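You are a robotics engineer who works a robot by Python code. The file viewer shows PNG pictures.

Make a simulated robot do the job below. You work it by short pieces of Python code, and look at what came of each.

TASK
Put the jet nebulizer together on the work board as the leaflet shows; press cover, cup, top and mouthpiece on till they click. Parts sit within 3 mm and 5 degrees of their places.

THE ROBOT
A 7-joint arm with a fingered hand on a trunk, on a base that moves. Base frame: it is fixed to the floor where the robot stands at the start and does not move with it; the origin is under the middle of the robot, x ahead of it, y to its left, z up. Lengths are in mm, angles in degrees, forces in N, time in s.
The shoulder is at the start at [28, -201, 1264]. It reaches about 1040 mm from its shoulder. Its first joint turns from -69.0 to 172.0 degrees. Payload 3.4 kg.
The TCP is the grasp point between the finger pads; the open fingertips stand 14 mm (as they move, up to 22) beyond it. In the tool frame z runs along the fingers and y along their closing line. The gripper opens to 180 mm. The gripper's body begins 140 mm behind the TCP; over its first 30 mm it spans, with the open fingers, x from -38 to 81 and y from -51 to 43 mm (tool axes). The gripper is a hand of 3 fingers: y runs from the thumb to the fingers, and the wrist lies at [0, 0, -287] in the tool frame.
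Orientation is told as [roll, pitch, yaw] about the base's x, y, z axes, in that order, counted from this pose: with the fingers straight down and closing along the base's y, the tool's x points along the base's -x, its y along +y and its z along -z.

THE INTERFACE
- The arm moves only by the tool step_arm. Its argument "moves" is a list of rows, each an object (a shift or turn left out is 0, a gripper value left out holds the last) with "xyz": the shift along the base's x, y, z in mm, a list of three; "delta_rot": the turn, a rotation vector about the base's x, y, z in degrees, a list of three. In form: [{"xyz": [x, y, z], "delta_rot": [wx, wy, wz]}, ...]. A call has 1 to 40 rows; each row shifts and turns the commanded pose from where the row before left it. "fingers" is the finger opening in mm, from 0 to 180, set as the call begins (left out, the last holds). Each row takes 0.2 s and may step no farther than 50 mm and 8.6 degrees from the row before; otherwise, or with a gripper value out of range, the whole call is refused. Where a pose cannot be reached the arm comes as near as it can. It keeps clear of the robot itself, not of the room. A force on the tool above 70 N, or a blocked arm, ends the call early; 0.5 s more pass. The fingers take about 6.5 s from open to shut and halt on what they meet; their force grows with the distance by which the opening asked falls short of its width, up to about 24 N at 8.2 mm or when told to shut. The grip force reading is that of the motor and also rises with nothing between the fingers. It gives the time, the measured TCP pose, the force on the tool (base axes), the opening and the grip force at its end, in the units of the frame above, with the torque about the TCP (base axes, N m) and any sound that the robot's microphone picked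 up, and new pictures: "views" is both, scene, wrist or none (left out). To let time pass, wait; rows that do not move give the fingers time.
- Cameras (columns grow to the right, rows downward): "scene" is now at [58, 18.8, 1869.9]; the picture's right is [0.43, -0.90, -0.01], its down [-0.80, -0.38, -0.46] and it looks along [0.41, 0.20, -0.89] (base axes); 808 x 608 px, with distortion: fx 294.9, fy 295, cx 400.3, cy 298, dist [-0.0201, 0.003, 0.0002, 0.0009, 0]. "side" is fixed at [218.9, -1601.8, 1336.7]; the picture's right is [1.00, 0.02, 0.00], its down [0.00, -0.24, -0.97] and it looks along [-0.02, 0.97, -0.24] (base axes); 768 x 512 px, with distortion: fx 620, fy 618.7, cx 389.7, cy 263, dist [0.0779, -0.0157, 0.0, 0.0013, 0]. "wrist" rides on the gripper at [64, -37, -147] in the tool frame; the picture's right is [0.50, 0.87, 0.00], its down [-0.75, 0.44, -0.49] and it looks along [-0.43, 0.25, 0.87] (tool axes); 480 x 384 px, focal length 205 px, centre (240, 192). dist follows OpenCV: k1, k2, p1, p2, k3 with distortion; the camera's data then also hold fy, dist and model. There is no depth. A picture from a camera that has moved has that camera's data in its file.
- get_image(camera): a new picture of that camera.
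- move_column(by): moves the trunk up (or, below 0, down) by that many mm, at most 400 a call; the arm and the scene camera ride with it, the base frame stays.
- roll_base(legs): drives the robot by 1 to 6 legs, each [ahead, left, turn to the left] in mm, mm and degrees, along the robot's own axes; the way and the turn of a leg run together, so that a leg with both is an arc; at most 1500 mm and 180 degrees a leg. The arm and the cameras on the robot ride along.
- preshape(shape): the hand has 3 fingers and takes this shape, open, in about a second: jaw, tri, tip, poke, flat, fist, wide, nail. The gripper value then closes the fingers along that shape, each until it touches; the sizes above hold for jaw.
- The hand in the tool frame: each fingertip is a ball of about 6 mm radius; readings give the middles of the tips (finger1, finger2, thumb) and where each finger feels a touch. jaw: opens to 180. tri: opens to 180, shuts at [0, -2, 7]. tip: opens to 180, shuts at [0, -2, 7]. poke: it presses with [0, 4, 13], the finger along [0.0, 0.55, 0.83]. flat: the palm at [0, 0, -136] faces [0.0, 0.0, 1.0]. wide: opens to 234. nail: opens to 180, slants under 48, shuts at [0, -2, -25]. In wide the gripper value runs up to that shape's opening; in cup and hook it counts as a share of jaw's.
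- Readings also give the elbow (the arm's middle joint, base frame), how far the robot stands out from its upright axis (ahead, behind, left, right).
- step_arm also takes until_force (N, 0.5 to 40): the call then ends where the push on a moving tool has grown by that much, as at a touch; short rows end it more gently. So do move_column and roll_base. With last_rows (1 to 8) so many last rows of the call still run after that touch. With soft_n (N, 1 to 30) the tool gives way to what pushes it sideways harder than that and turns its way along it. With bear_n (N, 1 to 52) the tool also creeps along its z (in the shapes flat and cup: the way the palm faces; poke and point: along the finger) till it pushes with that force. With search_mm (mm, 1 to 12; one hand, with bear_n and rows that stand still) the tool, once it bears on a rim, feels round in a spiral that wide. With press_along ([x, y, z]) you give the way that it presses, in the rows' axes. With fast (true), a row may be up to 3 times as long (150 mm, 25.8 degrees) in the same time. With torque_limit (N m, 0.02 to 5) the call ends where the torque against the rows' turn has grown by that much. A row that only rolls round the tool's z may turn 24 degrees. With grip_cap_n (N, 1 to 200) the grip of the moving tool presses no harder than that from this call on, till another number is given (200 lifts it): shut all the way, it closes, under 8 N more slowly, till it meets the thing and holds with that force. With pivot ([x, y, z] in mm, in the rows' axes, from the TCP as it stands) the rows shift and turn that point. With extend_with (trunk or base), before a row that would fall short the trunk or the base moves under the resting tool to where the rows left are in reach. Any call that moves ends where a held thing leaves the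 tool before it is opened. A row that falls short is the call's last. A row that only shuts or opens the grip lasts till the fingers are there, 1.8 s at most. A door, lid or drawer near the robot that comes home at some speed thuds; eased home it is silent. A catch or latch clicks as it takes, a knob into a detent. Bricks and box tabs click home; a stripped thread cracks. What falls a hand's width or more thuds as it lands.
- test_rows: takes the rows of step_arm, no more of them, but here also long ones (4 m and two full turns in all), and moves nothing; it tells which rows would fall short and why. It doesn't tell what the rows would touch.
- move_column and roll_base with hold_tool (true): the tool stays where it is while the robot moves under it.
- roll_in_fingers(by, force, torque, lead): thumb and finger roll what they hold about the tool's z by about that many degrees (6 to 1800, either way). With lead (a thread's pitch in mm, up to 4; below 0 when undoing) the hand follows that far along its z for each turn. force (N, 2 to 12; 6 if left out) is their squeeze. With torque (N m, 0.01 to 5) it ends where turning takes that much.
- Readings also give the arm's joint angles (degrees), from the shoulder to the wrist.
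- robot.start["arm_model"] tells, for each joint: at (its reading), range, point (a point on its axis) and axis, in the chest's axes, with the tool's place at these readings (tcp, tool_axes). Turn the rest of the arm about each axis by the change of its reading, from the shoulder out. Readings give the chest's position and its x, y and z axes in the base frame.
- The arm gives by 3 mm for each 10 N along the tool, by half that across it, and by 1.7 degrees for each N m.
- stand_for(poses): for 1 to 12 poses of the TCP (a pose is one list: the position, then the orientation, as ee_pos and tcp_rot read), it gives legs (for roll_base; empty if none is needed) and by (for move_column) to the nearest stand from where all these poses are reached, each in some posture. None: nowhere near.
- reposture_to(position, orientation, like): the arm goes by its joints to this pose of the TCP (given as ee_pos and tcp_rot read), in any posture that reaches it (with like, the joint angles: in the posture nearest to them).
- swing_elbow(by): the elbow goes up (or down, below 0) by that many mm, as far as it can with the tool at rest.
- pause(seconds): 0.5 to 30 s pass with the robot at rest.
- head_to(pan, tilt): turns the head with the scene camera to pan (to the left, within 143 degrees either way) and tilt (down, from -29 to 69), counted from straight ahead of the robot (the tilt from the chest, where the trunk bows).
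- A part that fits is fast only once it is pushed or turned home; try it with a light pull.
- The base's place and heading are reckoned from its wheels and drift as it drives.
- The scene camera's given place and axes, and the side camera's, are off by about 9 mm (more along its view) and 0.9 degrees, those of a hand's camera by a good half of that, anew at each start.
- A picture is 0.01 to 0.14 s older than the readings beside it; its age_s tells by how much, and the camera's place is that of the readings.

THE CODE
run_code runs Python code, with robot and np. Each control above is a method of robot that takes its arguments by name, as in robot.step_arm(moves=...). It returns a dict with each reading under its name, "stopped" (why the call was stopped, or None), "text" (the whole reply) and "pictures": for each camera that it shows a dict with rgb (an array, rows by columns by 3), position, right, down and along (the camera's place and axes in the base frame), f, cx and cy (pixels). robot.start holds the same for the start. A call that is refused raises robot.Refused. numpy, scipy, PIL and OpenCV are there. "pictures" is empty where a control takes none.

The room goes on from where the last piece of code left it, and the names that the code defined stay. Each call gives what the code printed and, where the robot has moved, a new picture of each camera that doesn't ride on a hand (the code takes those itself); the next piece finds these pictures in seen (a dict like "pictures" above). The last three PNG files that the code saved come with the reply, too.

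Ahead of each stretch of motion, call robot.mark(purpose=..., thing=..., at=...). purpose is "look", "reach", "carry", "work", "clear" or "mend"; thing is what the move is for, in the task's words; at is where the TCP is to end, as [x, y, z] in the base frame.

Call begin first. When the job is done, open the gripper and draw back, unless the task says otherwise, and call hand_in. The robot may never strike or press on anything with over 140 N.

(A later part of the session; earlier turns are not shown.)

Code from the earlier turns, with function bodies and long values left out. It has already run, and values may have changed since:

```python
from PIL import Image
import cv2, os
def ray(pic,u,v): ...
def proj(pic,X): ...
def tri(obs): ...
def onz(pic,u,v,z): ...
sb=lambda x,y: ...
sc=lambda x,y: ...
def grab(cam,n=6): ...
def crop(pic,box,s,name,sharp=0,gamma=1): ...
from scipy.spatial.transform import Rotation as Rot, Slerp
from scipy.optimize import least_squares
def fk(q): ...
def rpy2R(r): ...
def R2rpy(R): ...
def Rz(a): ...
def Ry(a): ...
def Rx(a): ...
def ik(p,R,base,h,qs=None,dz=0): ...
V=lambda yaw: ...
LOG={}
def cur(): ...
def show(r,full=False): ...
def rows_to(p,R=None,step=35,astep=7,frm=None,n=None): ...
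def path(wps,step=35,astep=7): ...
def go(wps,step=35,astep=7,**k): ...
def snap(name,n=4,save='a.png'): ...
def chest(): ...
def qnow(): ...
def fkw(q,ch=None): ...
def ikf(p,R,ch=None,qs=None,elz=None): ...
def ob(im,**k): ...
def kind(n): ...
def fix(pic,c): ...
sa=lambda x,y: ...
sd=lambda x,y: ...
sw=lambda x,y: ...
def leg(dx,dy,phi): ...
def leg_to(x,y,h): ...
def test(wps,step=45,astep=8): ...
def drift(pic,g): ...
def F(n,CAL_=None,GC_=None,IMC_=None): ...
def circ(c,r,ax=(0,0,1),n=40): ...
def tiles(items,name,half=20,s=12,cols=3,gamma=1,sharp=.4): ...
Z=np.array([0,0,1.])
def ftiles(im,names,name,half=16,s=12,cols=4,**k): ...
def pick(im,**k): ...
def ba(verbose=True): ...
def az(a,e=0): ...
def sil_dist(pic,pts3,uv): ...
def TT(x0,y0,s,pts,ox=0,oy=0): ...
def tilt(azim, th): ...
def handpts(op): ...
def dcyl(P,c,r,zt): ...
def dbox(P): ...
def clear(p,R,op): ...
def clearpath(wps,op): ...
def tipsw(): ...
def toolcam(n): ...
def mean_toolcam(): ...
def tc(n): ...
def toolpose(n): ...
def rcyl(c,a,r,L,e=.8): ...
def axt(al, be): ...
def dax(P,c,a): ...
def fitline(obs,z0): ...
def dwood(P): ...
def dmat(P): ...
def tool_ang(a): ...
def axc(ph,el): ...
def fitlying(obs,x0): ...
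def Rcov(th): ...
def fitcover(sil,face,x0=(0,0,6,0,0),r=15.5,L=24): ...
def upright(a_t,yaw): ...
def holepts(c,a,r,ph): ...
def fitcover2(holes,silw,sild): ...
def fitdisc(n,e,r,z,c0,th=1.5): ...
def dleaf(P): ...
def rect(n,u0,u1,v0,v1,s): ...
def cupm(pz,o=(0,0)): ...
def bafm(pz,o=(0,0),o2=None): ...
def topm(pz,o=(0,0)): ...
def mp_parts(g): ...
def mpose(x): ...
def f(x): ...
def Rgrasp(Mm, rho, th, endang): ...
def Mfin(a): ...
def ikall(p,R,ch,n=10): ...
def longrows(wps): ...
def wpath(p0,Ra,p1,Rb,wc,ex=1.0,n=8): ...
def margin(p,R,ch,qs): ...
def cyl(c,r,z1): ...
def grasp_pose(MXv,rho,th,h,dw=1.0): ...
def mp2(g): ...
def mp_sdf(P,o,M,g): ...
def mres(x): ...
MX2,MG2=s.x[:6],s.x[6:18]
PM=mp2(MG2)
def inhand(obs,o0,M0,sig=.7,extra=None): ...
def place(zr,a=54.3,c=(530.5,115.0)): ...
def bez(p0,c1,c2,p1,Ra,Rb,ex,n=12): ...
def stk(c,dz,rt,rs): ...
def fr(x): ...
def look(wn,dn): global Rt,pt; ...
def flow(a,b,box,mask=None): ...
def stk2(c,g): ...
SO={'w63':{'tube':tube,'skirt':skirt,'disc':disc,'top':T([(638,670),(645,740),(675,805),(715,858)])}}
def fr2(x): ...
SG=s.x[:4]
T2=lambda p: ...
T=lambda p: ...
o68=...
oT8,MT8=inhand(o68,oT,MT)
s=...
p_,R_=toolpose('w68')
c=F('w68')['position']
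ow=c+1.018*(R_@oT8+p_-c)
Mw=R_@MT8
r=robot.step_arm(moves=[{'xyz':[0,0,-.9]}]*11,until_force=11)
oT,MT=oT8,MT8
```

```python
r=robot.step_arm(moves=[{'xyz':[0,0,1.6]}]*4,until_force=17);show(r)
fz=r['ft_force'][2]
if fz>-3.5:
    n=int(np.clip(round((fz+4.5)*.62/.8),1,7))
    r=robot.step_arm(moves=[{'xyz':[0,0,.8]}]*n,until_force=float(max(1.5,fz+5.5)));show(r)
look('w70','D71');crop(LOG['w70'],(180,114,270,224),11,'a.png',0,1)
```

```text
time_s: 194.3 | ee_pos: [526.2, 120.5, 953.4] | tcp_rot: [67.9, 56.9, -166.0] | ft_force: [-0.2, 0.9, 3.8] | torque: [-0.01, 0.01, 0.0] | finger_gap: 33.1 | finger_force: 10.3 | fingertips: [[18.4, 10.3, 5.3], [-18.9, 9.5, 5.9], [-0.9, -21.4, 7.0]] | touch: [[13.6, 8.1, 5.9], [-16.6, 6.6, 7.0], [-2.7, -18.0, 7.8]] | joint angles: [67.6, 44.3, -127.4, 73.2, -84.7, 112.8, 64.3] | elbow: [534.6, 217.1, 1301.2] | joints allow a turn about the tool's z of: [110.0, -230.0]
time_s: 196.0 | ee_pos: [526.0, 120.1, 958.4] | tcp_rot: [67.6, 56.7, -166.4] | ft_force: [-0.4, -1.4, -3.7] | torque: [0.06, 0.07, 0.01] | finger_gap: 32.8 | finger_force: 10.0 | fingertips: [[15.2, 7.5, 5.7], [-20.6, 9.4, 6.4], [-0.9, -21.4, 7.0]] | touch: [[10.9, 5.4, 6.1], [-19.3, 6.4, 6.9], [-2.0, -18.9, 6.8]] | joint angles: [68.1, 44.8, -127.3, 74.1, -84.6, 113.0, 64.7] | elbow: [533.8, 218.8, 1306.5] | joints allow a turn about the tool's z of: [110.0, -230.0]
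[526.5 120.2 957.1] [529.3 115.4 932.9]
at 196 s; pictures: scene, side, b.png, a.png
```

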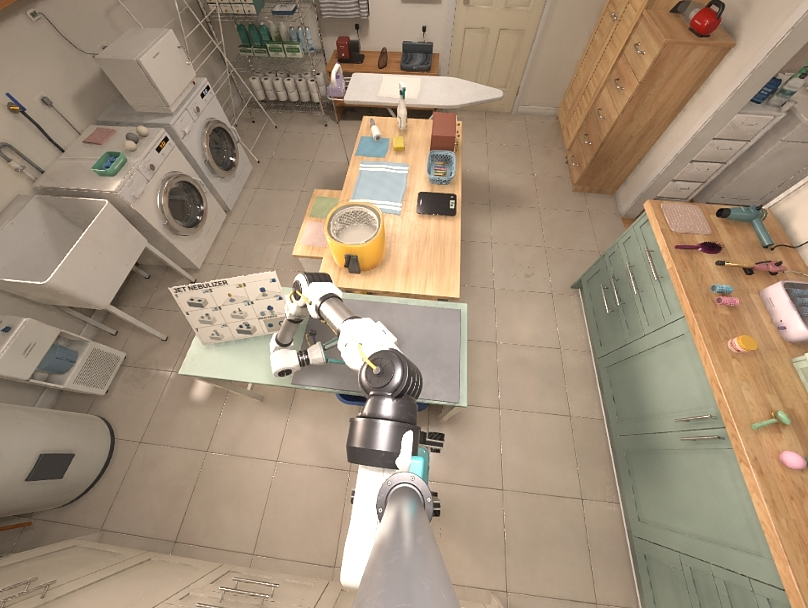

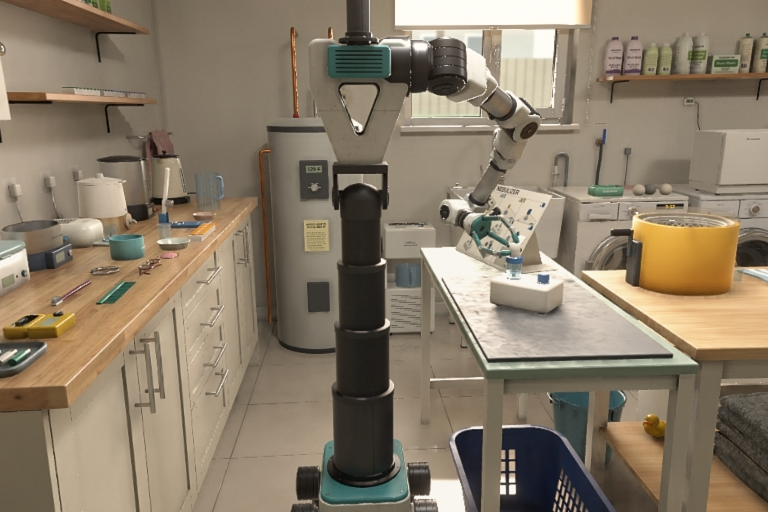

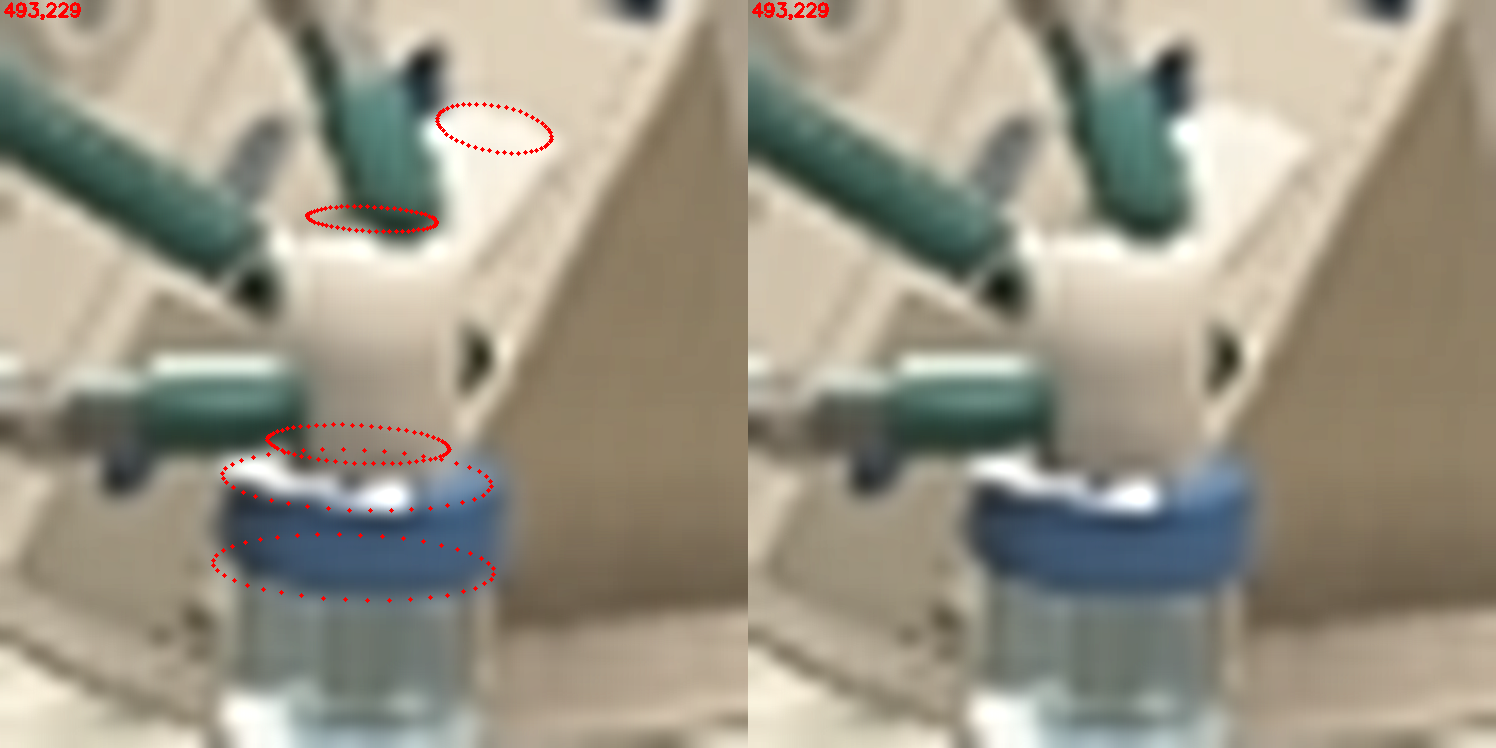

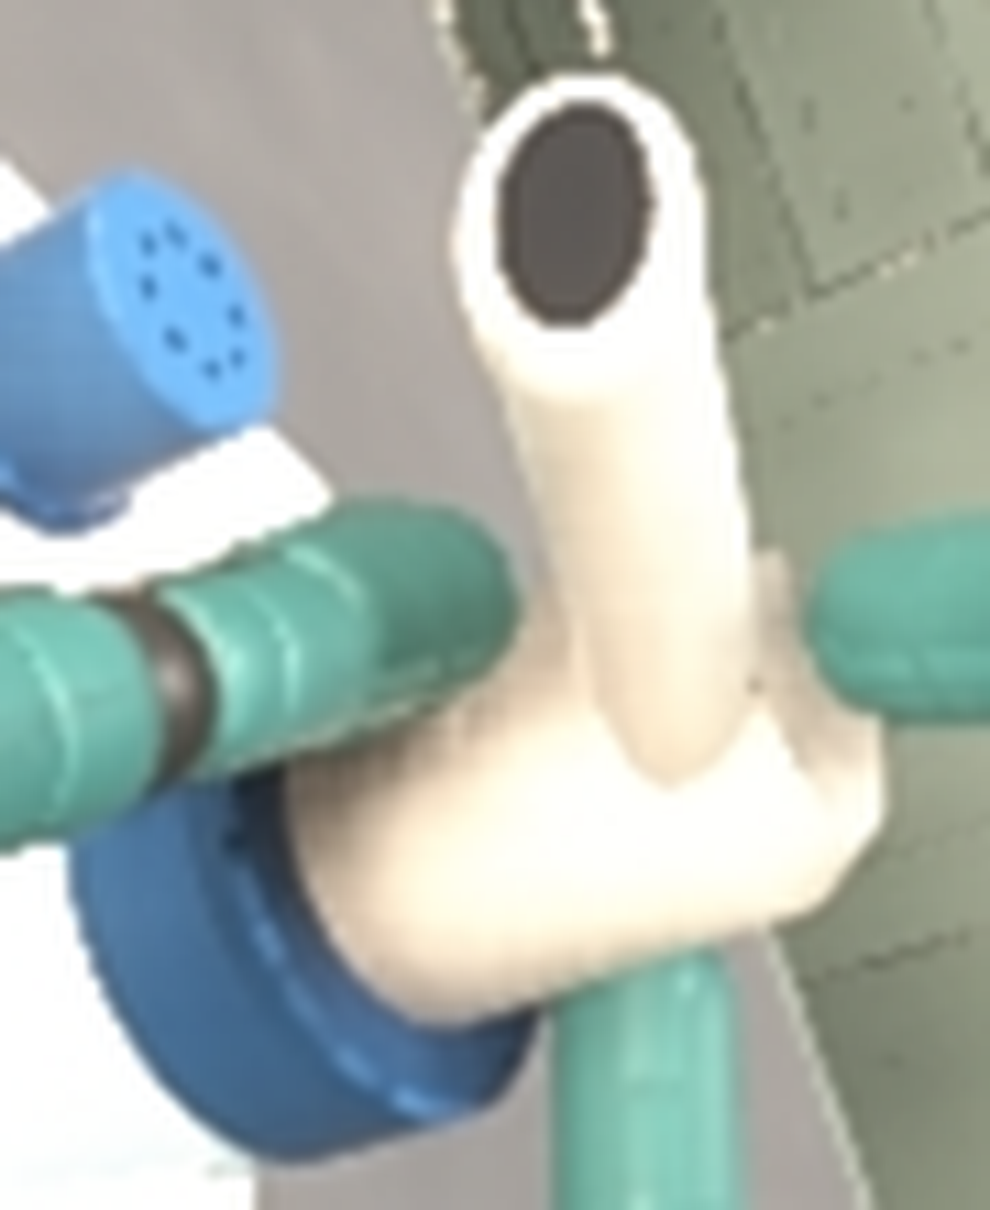

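```python
p0,Rc=cur();b=-Rc[:,2];bh=np.r_[b[:2],0]/np.linalg.norm(b[:2])
pitch=lambda a:Rot.from_rotvec(np.radians(a)*np.cross(bh,Z)).as_matrix()@Rc
wps=[(p0+20*bh+[0,0,2],None,10),(p0+48*bh+[0,0,8],None,14),(p0+68*bh+[0,0,40],pitch(12),20),(p0+80*bh+[0,0,115],pitch(40),20)]
om,Mm=np.array([530.4,115.2,928.3]),Mfin(55)
p,R=p0.copy(),Rc.copy();m=[1e9,1e9]
for row in [{'xyz':[0,0,0],'delta_rot':[0,0,0]}]+sum([rows_to(w[0],w[1],3,2,f) for w,f in zip(wps,[(p0,Rc)]+[(w[0],Rc if w[1] is None else w[1]) for w in wps])],[]):
    p=p+row['xyz'];R=Rot.from_rotvec(np.radians(row['delta_rot'])).as_matrix()@R
    H=handpts(54);d=mp_sdf(H[:,:3]@R.T+p,om,Mm,MG2);m=[min(m[i],(d[i]-H[:,3]).min()) for i in (0,1)]
print(m,clear(p0,Rc,54),clearpath(wps,54))
if test(wps) and min(m)>2 and clearpath(wps,54)['topdisc']>2:
    robot.mark(purpose='clear',thing='mouthpiece',at=wps[-1][0].round().tolist())
    r=robot.step_arm(moves=[{'xyz':[0,0,-1]},{},{},{},{}]+path(wps),fingers=54);show(r)
    snap('w71',12,'a.png');LOG['D72']=grab('side',12);LOG['S72']=grab('scene',12)
    pp=[1.018*p@Mm.T+om for k,p in PM.items() if k in('rim','cap','hole')]
    tiles([(F('w71'),om+[8,8,25],pp),(F('w71'),om+[8,8,25])],'b.png',half=42,s=9,sharp=0,gamma=1.5)
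```

```text
[np.float64(5.986379317668168), np.float64(12.23487486070307)] {'mat': 135.1, 'comp': 60.9, 'topdisc': 6.4, 'topout': 9.9, 'baffle': 14.7, 'fryer': 363.5, 'fryhandle': 215.1, 'wood': 314.3, 'green': 145.9, 'leaf': -68.9, 'cover': 77.3, 'cup': 11.8} {'mat': 135.8, 'comp': 61.6, 'topdisc': 7.7, 'topout': 11.4, 'baffle': 16.4, 'fryer': 365.6, 'fryhandle': 217.7, 'wood': 317.3, 'green': 146.6, 'leaf': -117.0, 'cover': 83.2, 'cup': 12.9}
every row is in reach
time_s: 200.1 | ee_pos: [482.7, 188.5, 1071.3] | tcp_rot: [22.0, 31.8, 160.2] | ft_force: [-0.4, -0.5, -0.5] | torque: [0.0, -0.01, -0.03] | finger_gap: 54.8 | finger_force: 0.0 | fingertips: [[28.0, 16.3, 7.4], [-28.2, 16.3, 6.9], [-0.3, -32.6, 7.0]] | joint angles: [93.9, 69.3, -116.3, 109.4, -88.5, 105.4, 71.5] | elbow: [644.2, 124.7, 1428.0] | joints allow a turn about the tool's z of: [100.0, -240.0]
at 200 s; pictures: scene, side, a.png, b.png
```

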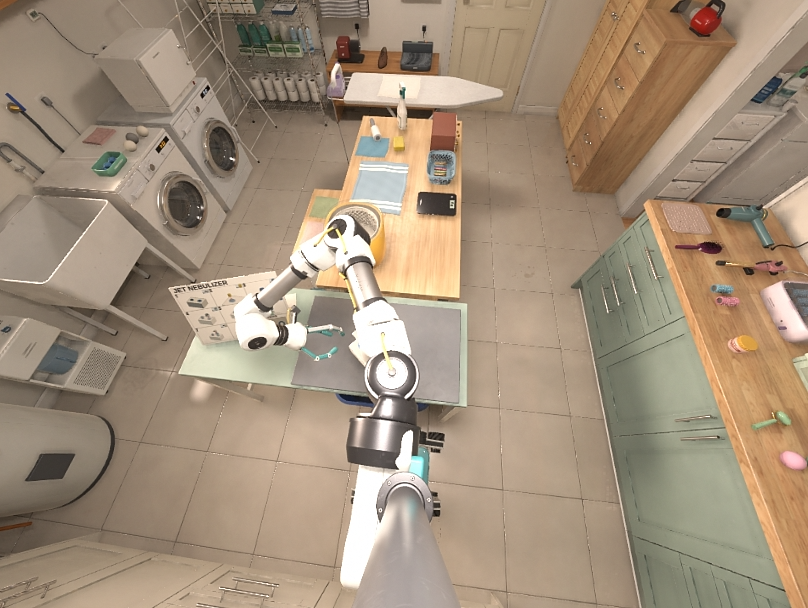

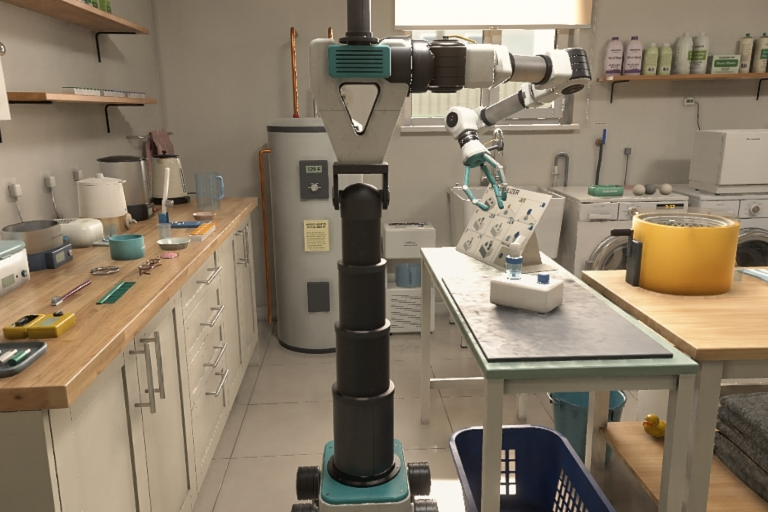

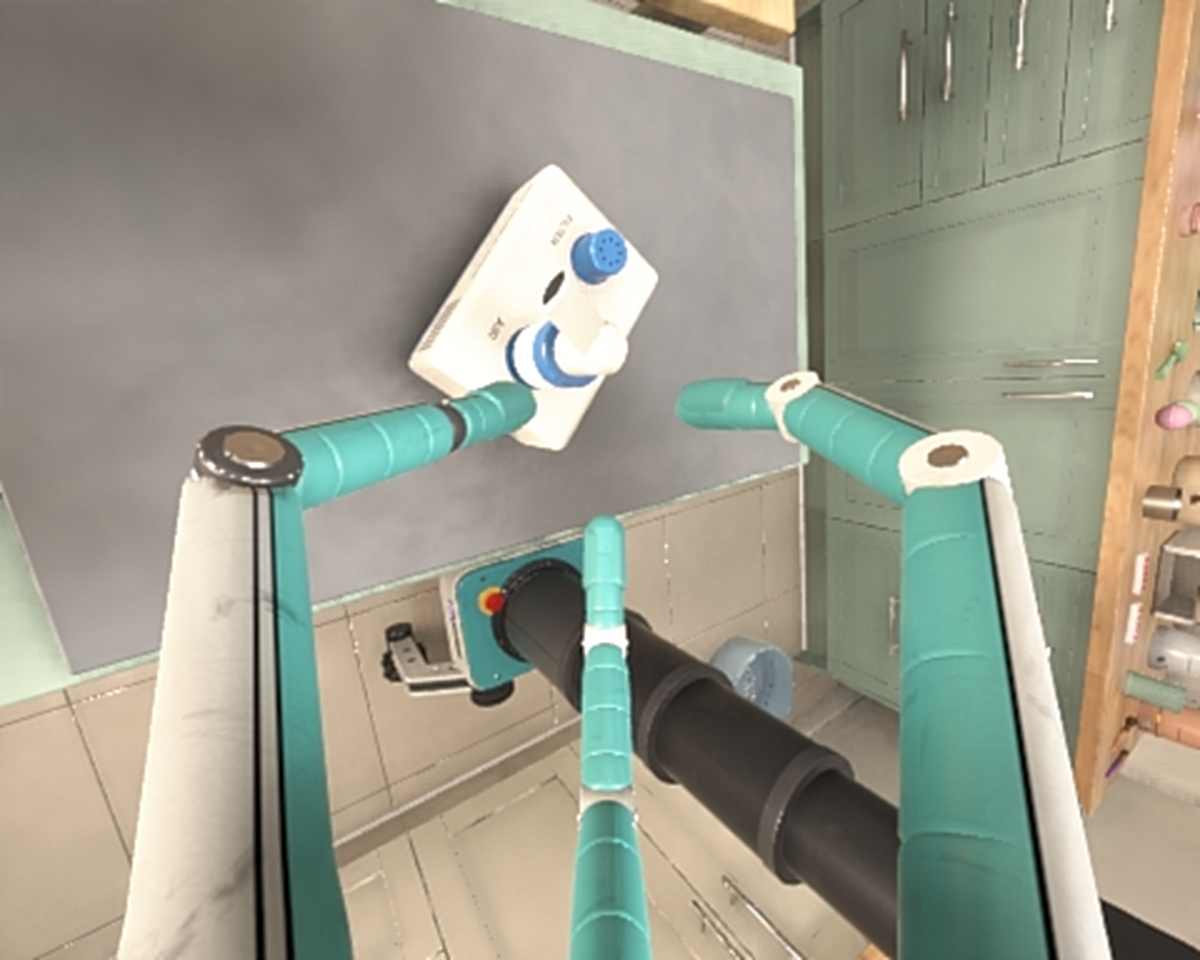

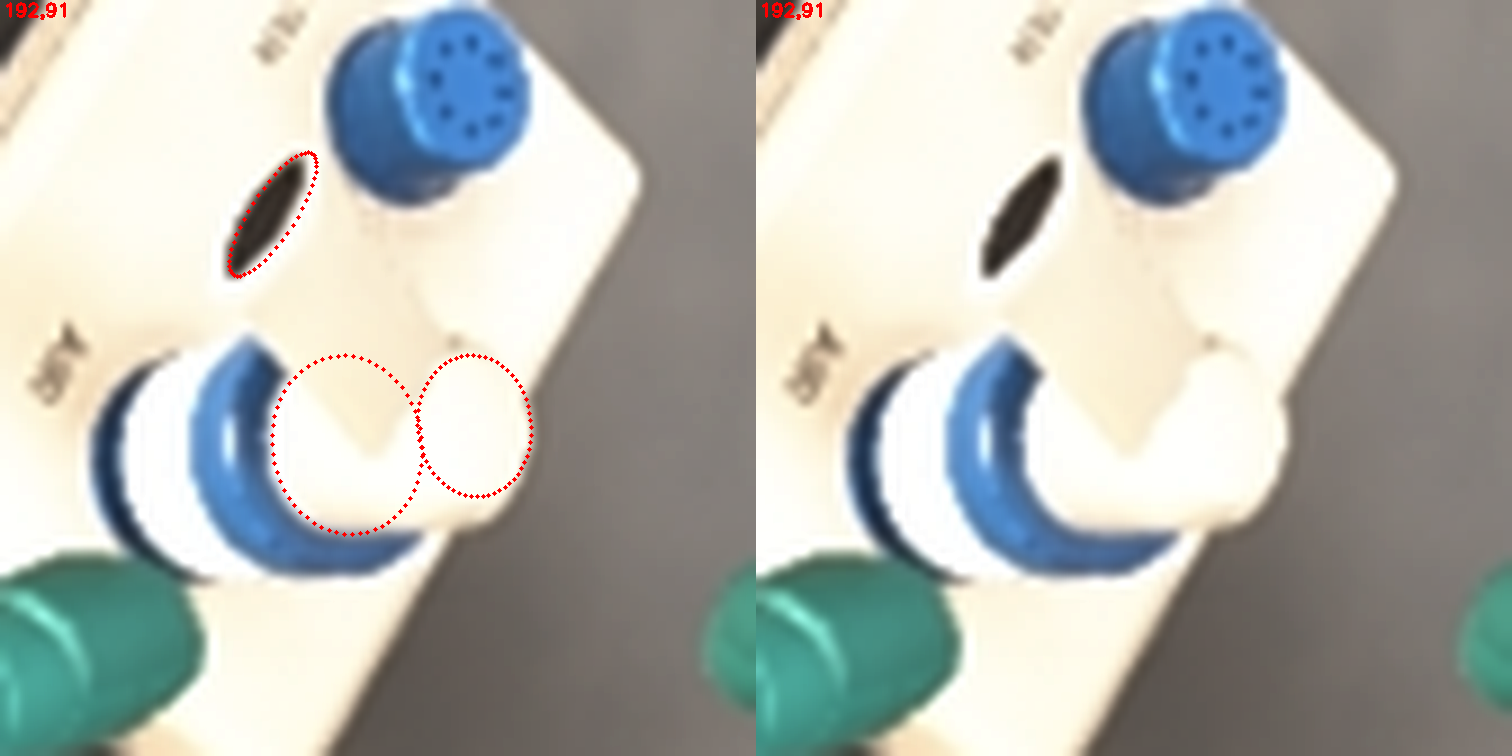

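```python
P71=F('w71');T=lambda p:TT(192,91,9,p)
def cen(n,box,thr=170):
    x0,y0,x1,y1=box;g=LOG[n]['rgb'][y0:y1,x0:x1].astype(float).mean(2);m=(g<thr).astype(np.uint8)
    k,l=cv2.connectedComponents(m,connectivity=4);i=l[(y1-y0)//2,(x1-x0)//2];ys,xs=np.nonzero(l==i);return xs.mean()+x0+.5,ys.mean()+y0+.5
h71=cen('w71',(214,106,229,124));h70=cen('w70',(222,120,243,146))
SO['w71']={'skirt':T([(190,440),(200,385),(225,350),(200,500),(240,552),(300,576),(360,575),(405,552)])}
T7=lambda p:TT(180,114,11,p)
SO['w70']={'skirt':T7([(67,860),(88,950),(130,1040),(190,1113),(252,1158),(308,1164),(388,1142),(458,1120),(508,1088),(536,1035)])}
PP={}
for n in('w70','w71'):
    s=least_squares(lambda x:np.r_[sil_dist(F(n),stk2([530.4,115.2],SG)['skirt']+x,SO[n]['skirt']),x*.4],np.zeros(3));q=dict(F(n));q['position']=q['position']-s.x;PP[n]=q;print(n,s.x)
X,e=tri([(PP['w70'],*h70),(PP['w71'],*h71)]);d=X-[530.4,115.2,928.1]
print('spout tip',X,e,'az',np.degrees(np.arctan2(d[1],d[0])).round(1),'radius',np.hypot(*d[:2]).round(1),'height over disc',d[2].round(1),'model',1.018*(MG2[2]+MG2[4]*np.sin(np.radians(MG2[3]))),1.018*MG2[4]*np.cos(np.radians(MG2[3])))
for a,b in (((630,220),(335,745)),):
    A,B=[onz(P71,*q,865) for q in T([a,b])];print('long edge',np.degrees(np.arctan2(*(B-A)[1::-1])).round(1))
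Xc,e=tri([(PP['w71'],*T([(471,87)])[0]),(PP['w70'],*T7([(193,302)])[0])]);print('cover top',Xc,e)
a=crop(LOG['D0'],(400,160,768,400),2.1,None);b=crop(LOG['D72'],(400,160,768,400),2.1,None);Image.fromarray(np.hstack([a,b])).save('a.png')
crop(LOG['D72'],(480,225,575,320),10,'b.png',.4)
```

```text
w70 [-0.1 -0.7  0.3]
w71 [ 0.9 -0.3 -0.2]
spout tip [556.2 154.5 974.7] [0.04110085671964613, 0.04110085671944807] az 56.7 radius 47.0 height over disc 46.6 model 47.54828916926078 46.95523199628019
long edge 144.1
cover top [601.2  64.1 893.2] [0.15581698453617035, 0.1558169845360122]
at 200 s; pictures: a.png, b.png
```

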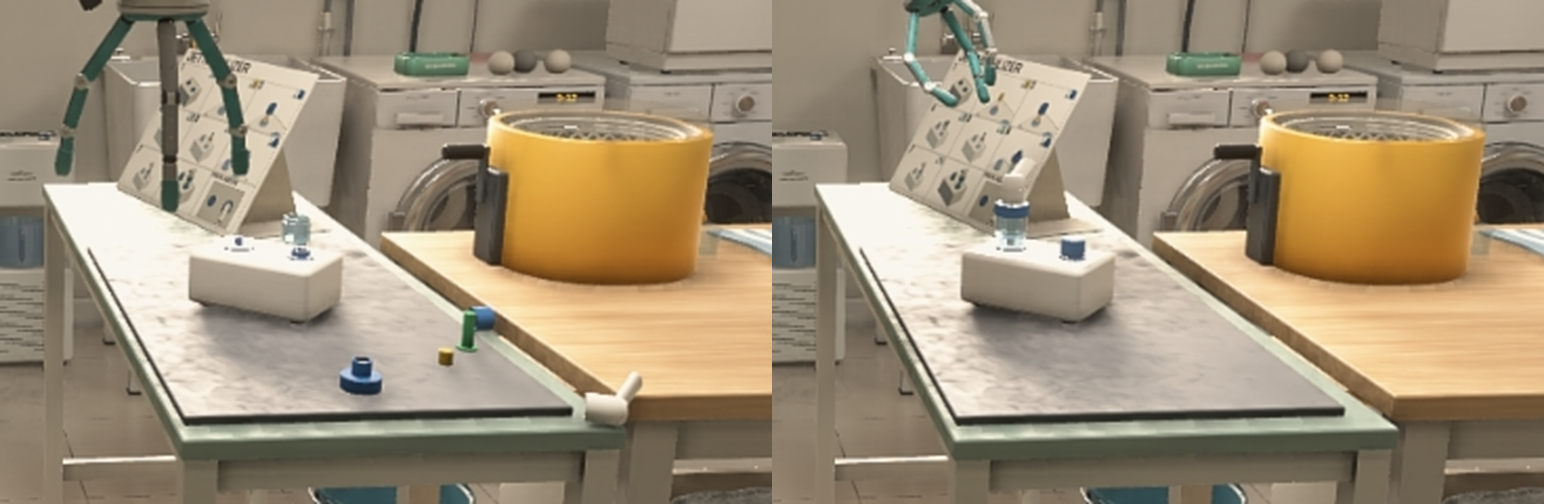

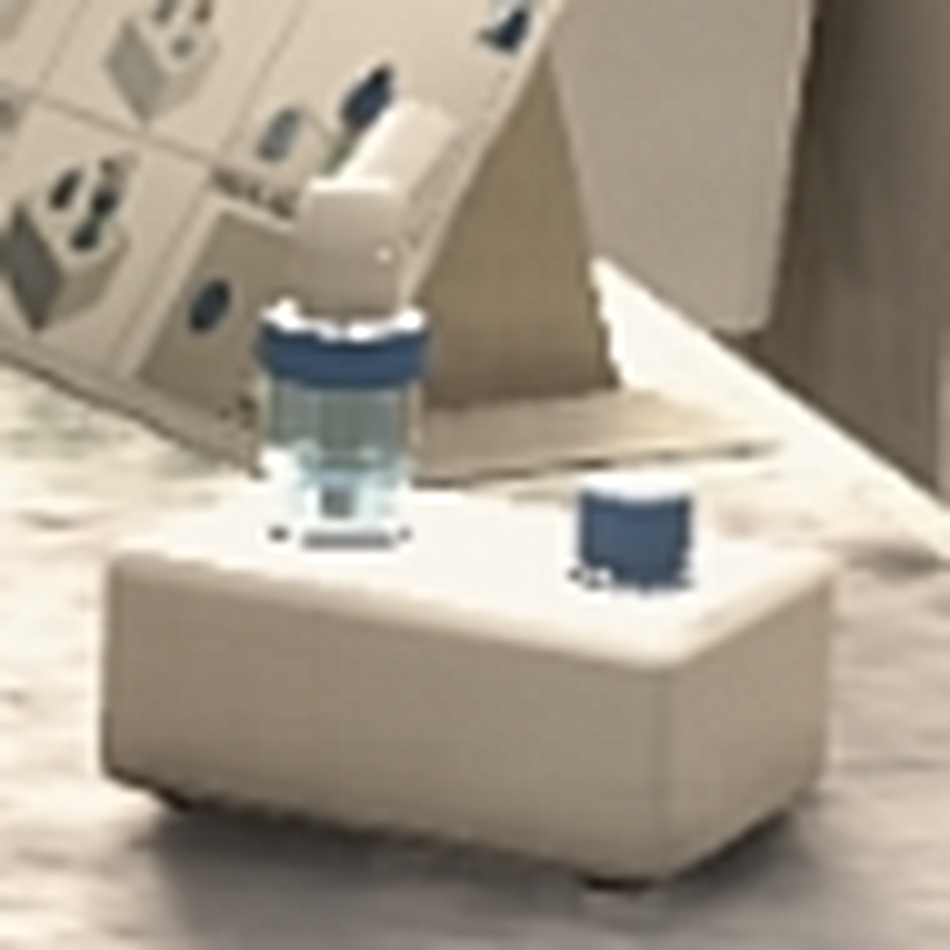

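```python
FO={'w70':{'body':T7([(286,800),(298,870),(335,945),(385,1000),(440,1028),(520,1010),(600,980),(700,950),(780,922),(815,908),(850,865),(880,825),(885,770),(878,730),(785,570)]),
 'cap':T7([(885,770),(878,730),(785,570),(768,550),(818,790),(788,745),(766,700)]),
 'spout':T7([(505,410),(528,500),(718,360),(738,470),(750,540)]),
 'lip':T7([(452,245),(462,310),(470,165),(517,100),(585,72),(648,97),(694,162),(708,240)]),
 'hole':T7([(585,100),(630,128),(653,208),(630,290),(565,327),(518,298),(497,220),(522,140)])},
 'w71':{'body':T([(268,440),(276,395),(280,490),(312,526),(360,535),(420,533),(470,530),(505,508),(528,465),(533,430)]),
 'hole':T([(302,157),(303,185),(280,230),(252,263),(231,277),(228,252),(248,210),(277,173)])}}
for n in FO:
    def f(x):
        o_=np.array([530.4,115.2,928.2])+x[:3];M_=Mfin(x[3])
        return np.concatenate([sil_dist(F(n),1.018*PM[k]@M_.T+o_,uv)-{'hole':-.2,'cap':0}.get(k,.2) for k,uv in FO[n].items()]+[x[:3]*.4])
    s=least_squares(f,[0,0,0,55],loss='soft_l1',f_scale=.5);print(n,s.x,np.sqrt(np.mean(s.fun**2)).round(2))
```

```text
w70 [-0.5 -1.1 -0.9 55.2] 0.35
w71 [ 0.   0.7  0.3 55.6] 0.21
at 200 s; pictures: none, as the robot has not moved
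```

Request:
hand_in()

```text
Handed in.
```

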